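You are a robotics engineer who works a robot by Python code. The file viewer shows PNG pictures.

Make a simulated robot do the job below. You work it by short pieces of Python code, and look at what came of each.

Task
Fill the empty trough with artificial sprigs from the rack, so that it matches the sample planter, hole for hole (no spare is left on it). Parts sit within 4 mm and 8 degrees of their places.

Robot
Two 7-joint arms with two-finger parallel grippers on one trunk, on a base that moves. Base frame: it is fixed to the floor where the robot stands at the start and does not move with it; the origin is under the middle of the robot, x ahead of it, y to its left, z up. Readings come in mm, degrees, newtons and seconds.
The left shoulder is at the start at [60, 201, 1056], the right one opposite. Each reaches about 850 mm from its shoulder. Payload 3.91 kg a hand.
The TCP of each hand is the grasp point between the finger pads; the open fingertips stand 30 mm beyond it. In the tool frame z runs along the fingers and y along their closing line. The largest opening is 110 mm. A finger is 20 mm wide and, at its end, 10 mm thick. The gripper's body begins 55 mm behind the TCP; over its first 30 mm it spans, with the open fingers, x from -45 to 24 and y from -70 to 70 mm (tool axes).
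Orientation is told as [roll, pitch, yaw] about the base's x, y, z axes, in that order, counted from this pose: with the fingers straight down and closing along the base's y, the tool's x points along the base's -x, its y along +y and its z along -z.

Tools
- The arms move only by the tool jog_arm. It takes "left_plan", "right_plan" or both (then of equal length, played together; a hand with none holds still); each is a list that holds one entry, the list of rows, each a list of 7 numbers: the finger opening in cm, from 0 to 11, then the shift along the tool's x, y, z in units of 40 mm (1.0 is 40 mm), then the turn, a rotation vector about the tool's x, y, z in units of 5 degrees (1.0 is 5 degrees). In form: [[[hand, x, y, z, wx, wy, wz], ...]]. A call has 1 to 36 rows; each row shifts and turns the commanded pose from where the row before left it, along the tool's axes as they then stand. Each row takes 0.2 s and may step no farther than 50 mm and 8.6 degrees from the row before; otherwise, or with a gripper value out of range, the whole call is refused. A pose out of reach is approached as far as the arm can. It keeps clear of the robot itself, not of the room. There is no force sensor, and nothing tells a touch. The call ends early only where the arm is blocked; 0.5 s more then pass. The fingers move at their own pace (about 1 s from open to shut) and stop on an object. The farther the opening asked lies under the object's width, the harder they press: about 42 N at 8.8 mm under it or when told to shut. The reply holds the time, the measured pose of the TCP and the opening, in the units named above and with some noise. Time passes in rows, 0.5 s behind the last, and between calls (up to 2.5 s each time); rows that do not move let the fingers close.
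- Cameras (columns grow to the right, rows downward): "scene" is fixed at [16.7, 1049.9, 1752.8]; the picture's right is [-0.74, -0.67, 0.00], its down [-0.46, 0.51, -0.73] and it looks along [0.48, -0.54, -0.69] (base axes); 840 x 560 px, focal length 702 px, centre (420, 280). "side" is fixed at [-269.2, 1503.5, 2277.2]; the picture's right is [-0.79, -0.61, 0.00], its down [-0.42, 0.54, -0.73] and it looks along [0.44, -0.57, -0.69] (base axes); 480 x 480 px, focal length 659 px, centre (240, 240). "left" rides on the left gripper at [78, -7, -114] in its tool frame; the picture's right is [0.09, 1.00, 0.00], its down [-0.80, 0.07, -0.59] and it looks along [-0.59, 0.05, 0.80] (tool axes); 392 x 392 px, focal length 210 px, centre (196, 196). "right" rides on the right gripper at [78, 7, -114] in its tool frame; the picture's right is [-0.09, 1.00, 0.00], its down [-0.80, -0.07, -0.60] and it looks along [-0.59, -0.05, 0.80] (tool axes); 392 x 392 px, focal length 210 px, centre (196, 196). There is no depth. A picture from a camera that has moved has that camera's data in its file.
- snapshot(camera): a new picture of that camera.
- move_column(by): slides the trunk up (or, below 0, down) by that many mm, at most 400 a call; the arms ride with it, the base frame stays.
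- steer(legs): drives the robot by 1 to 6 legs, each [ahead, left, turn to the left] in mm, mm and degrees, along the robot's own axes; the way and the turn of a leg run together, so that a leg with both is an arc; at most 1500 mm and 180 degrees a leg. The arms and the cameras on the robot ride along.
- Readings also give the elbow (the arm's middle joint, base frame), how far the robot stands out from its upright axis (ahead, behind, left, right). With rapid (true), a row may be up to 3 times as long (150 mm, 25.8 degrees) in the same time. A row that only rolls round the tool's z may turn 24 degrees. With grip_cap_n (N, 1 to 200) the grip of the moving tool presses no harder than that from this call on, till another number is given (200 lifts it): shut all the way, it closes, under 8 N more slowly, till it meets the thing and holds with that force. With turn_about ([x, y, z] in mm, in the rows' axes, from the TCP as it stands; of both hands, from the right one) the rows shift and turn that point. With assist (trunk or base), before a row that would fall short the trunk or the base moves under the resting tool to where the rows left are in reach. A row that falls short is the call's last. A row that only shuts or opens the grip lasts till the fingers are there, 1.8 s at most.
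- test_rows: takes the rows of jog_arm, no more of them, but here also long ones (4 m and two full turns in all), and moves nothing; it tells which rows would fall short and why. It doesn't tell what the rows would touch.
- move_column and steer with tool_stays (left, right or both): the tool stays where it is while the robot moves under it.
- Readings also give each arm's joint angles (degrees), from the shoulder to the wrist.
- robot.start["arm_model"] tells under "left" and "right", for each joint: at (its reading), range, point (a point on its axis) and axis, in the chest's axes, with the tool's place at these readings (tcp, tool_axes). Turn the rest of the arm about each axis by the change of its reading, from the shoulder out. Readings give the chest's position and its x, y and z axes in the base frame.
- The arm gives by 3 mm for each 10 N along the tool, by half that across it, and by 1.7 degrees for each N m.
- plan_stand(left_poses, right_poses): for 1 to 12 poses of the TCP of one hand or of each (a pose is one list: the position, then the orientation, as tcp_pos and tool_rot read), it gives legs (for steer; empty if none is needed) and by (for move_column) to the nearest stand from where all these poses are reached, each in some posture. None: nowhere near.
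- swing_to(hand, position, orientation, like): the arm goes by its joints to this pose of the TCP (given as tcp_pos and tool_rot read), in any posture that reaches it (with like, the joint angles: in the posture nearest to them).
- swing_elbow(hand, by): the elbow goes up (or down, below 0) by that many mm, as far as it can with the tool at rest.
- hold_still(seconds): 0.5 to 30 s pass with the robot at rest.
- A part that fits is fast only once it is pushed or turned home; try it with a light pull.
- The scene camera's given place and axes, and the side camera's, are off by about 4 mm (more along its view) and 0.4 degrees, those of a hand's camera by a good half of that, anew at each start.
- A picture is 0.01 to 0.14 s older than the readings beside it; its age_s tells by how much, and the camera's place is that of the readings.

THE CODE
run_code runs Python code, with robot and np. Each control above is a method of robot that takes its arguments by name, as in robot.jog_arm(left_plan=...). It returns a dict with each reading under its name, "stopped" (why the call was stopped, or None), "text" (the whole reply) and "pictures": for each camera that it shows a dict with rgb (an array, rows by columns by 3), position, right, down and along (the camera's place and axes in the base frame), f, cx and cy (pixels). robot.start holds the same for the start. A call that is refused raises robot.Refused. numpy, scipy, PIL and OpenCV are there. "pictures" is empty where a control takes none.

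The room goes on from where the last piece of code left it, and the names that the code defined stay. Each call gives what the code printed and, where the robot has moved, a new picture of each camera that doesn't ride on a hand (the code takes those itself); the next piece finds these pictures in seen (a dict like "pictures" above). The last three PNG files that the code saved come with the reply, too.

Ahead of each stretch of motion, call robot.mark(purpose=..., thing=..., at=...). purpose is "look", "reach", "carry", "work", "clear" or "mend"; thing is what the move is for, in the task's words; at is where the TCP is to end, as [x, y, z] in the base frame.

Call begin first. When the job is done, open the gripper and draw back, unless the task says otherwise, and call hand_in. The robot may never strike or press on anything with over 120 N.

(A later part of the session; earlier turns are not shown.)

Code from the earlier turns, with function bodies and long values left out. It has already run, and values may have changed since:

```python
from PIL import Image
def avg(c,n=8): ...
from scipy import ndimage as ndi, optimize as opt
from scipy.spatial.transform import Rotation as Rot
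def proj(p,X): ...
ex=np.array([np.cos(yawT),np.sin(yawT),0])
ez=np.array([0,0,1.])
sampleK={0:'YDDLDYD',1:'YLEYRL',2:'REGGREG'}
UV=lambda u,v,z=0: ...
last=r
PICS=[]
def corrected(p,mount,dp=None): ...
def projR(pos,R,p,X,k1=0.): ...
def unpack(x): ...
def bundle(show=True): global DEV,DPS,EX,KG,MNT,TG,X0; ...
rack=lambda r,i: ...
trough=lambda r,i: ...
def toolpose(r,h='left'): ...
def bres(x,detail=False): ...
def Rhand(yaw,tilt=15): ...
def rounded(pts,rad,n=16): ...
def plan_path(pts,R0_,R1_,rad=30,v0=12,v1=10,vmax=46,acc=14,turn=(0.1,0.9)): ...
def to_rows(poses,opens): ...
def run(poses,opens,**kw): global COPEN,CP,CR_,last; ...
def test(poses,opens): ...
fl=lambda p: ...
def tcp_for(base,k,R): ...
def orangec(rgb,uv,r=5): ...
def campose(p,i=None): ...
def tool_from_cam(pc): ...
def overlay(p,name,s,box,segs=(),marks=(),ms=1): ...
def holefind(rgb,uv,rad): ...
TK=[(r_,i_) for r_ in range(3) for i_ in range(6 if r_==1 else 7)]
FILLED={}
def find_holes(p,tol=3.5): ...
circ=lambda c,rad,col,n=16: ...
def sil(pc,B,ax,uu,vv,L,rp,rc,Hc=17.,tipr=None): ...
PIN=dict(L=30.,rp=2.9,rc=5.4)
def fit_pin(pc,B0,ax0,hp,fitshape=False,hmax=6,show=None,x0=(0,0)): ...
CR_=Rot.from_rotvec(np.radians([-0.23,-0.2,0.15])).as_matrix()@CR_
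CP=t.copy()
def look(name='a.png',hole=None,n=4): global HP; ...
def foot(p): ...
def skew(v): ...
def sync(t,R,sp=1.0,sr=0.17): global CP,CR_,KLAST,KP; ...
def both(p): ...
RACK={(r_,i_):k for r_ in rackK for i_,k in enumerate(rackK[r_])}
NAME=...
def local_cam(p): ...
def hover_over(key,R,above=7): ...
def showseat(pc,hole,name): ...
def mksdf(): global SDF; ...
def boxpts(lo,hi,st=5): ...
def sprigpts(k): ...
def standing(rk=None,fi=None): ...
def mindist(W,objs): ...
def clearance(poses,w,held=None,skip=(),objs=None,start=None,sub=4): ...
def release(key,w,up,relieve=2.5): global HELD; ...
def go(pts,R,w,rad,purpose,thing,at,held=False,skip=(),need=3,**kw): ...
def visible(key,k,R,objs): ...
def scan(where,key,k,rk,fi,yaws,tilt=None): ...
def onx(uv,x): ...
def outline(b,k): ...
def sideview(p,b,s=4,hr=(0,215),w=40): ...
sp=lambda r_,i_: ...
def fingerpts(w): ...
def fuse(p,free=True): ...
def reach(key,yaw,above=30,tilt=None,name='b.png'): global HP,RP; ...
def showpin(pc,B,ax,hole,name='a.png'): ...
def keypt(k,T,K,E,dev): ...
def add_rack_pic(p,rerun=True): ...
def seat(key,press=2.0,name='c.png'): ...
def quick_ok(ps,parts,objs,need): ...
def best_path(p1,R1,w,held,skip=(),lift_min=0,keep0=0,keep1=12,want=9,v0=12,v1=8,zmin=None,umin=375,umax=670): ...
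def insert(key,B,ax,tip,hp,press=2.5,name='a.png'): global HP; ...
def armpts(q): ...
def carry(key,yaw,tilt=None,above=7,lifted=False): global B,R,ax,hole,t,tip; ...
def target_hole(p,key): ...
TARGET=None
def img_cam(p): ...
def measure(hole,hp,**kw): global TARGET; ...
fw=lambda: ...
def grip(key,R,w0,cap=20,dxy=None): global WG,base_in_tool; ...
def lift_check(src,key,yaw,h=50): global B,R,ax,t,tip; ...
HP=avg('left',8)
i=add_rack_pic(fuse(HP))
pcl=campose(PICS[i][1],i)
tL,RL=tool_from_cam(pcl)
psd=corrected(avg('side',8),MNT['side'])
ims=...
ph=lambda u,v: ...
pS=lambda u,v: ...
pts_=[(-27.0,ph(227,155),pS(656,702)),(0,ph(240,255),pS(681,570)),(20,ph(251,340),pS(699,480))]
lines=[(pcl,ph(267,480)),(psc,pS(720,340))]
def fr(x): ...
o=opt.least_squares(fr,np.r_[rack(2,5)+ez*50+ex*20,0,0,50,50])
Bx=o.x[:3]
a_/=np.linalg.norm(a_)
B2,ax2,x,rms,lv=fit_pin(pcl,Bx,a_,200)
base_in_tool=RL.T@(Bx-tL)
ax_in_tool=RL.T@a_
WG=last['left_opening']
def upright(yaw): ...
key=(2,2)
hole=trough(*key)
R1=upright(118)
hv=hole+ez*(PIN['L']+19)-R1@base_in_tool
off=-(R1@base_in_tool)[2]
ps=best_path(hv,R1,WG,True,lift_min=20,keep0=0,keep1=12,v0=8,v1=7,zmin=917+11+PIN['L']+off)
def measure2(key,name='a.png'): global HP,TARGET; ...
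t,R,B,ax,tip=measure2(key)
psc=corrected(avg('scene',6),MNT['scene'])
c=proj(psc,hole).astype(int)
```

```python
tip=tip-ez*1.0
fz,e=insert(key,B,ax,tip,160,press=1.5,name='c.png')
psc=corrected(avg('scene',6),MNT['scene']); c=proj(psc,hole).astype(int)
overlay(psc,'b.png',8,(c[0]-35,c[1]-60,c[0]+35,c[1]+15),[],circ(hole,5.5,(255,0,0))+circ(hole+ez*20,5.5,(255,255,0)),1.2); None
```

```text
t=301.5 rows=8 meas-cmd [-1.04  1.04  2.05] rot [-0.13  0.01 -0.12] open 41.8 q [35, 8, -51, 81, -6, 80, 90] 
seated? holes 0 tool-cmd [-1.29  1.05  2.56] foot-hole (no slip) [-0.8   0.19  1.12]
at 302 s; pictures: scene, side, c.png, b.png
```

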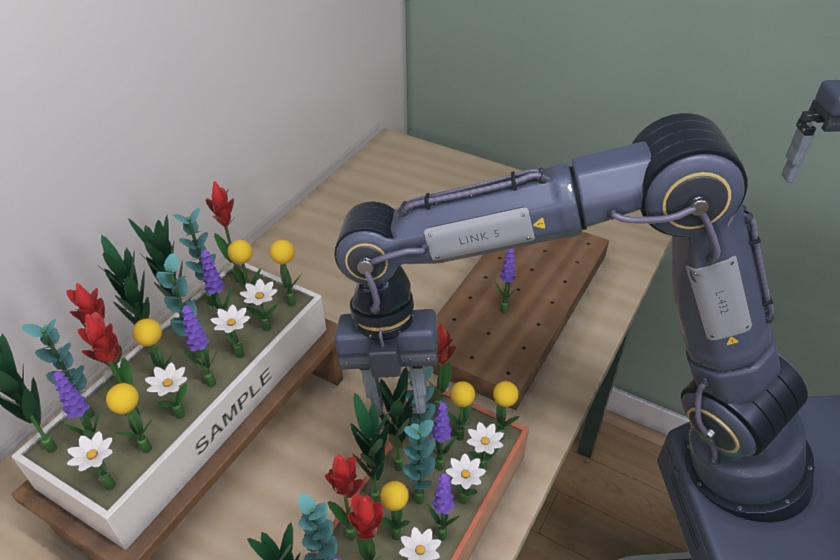

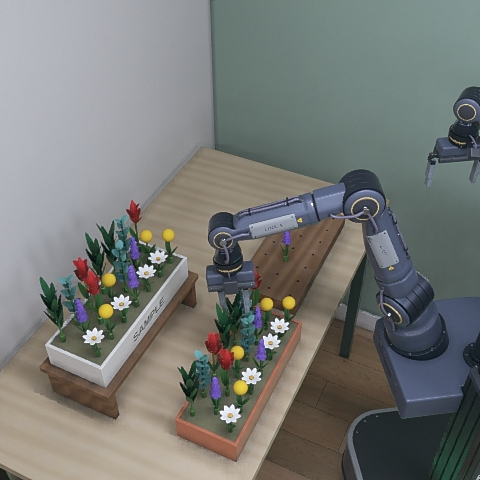

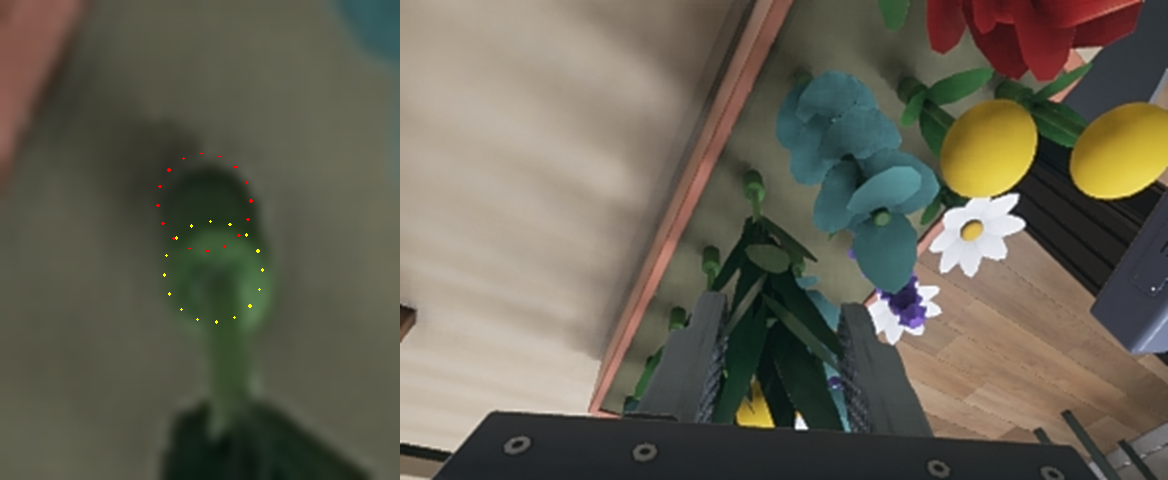

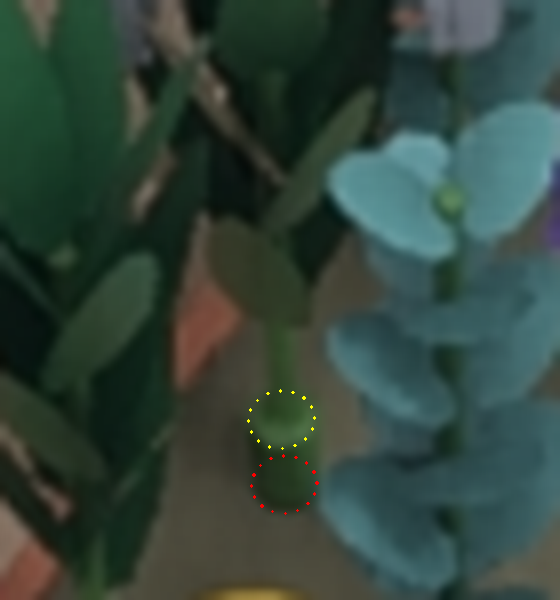

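```python
yv=CR_[:,1]; dup=ez-(ez@yv)*yv; dup/=dup[2]
p0=CP+ez*2.0; pend=UV(400,300,1235)
path=plan_path([p0,p0+dup*140,pend],CR_,Rhand(90,10),rad=[50],v0=8,v1=10,turn=(0.3,1.0))
ps=[(p0,CR_),(p0,CR_)]+path
print(clearance(ps,54),test(ps,54))
opens=[0]+[54 if (p[2]-p0[2])<100 else 110 for p,_ in ps[1:]]
robot.mark(purpose='clear',thing='green leaf sprig',at=fl(pend))
r=run(ps,opens); FILLED[key]=HELD; HELD=None
psc=corrected(avg('scene',8),MNT['scene']); psd=corrected(avg('side',8),MNT['side'])
Hs=dict(Y=99,D=64,L=141,R=178,E=154,G=141)
mk=[m for k,v in FILLED.items() for m in circ(trough(*k),5.5,(255,0,0),12)]
segs=[(trough(*k),trough(*k)+ez*Hs[v],f'{v}{k[0]}{k[1]}') for k,v in FILLED.items()]
overlay(psc,'a.png',5,(240,315,545,560),segs,mk,1.2)
overlay(psd,'b.png',8,(170,262,312,450),segs,mk,1.2)
print(all(FILLED[k]==sampleK[k[0]][k[1]] for k in TK),len(FILLED),RACK)
```

```text
{'fingers': (7.2, ('trough', 1, 1, 'L')), 'body': (17.3, ('trough', 2, 3, 'G'))} every row is in reach
t=305.1 rows=14 meas-cmd [-0.39  0.69  0.7 ] rot [-0.2  -0.04 -0.3 ] open 109.8 q [5, -13, 4, 89, -26, 111, 139] 
True 20 {(1, 4): 'L'}
at 305 s; pictures: scene, side, a.png, b.png
```

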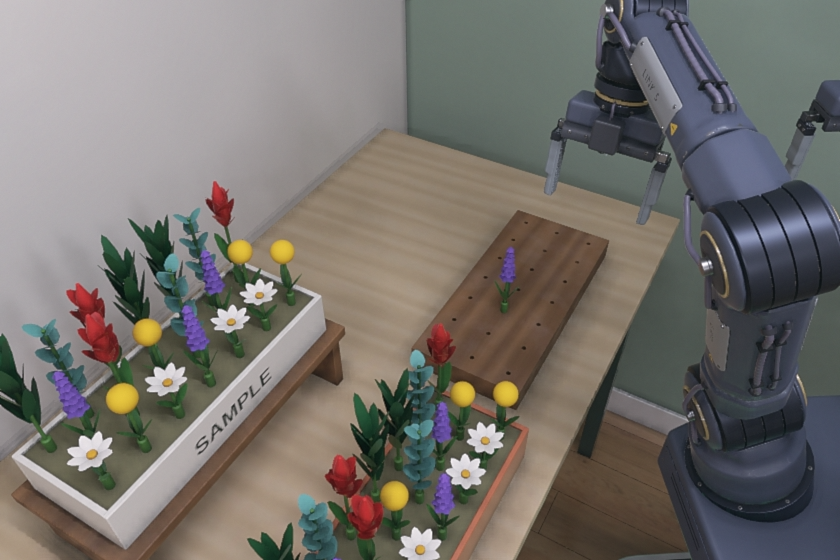

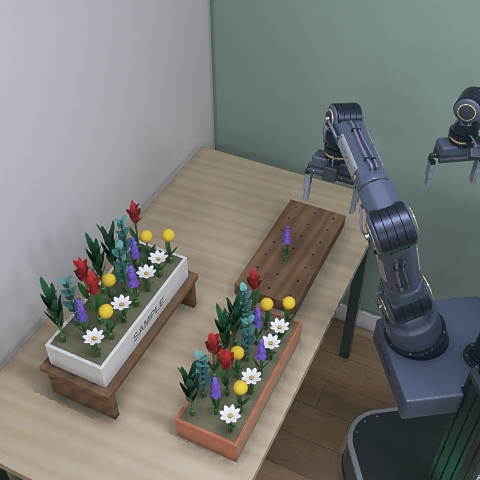

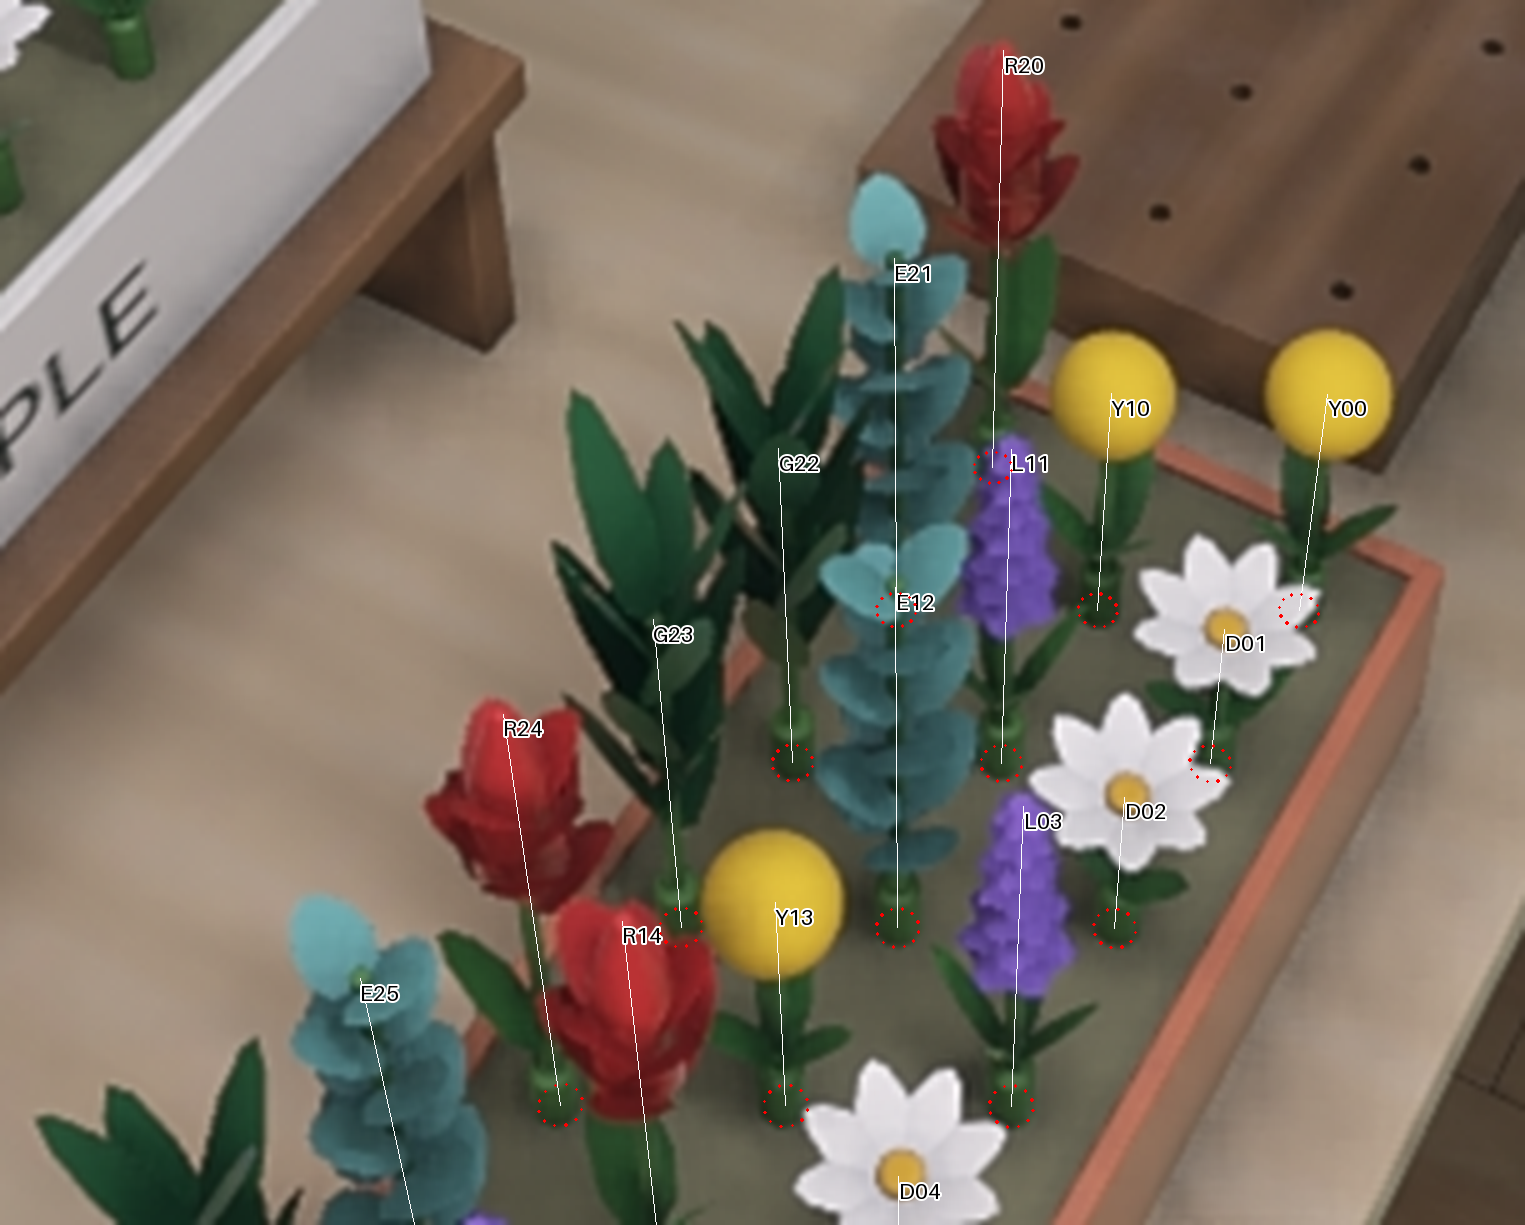

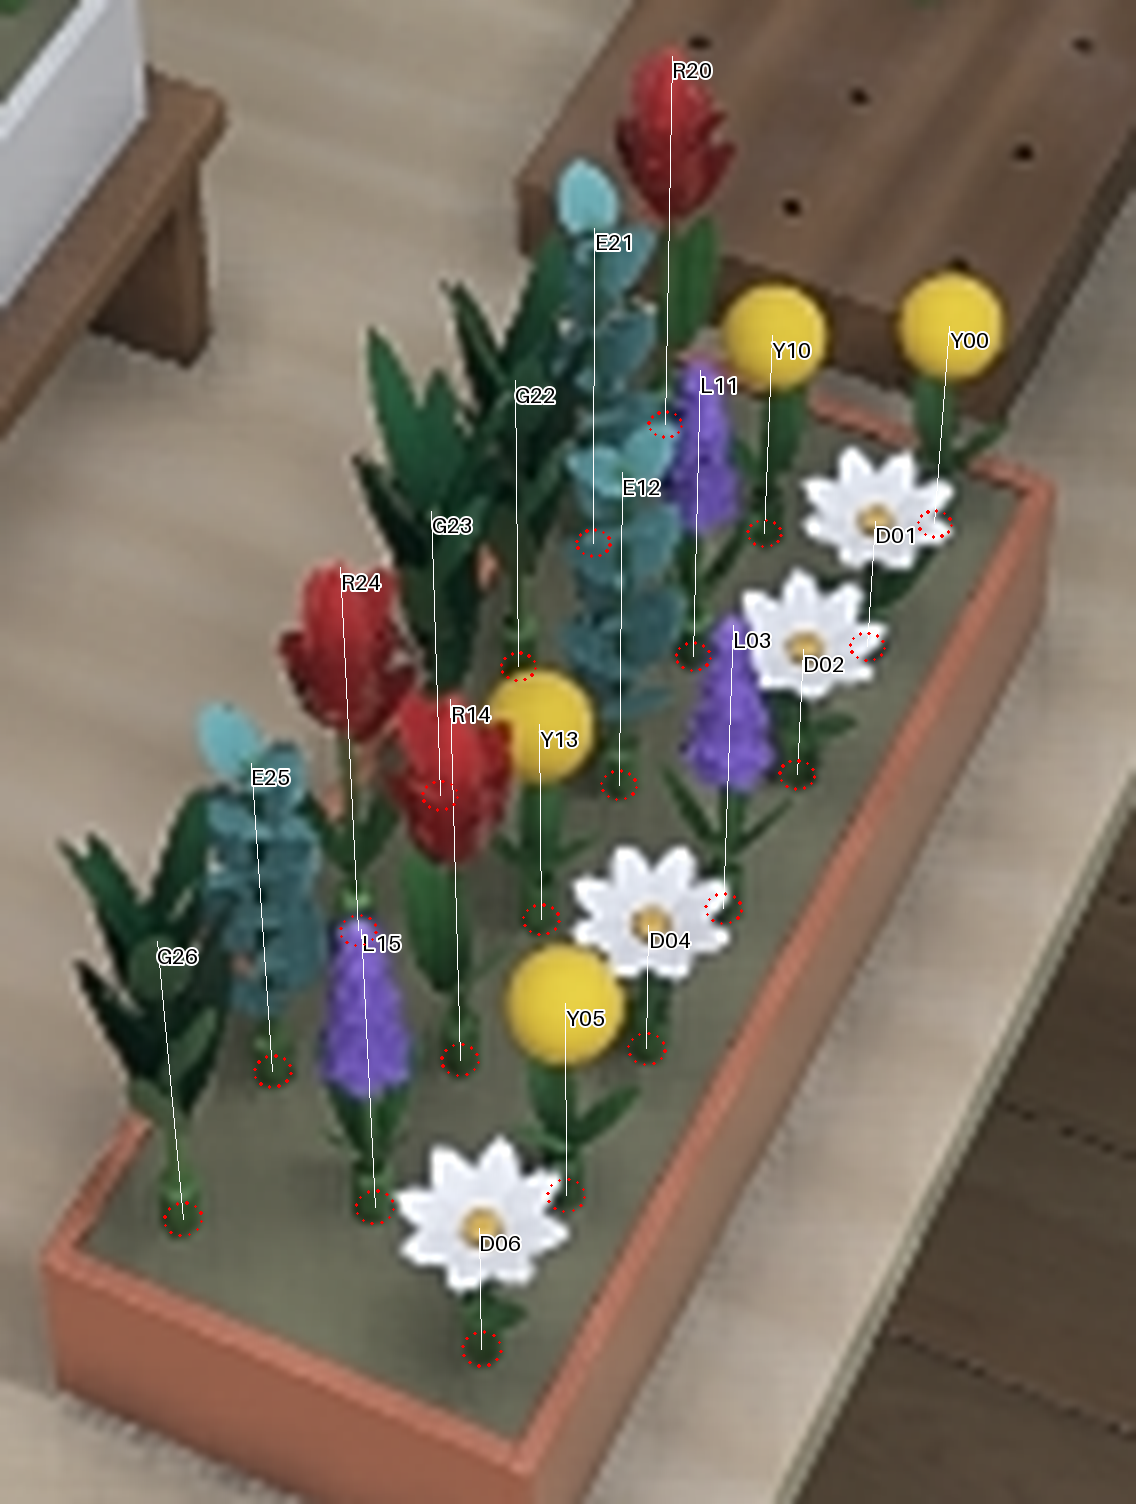

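Request:
hand_in()

```text
Handed in.
```

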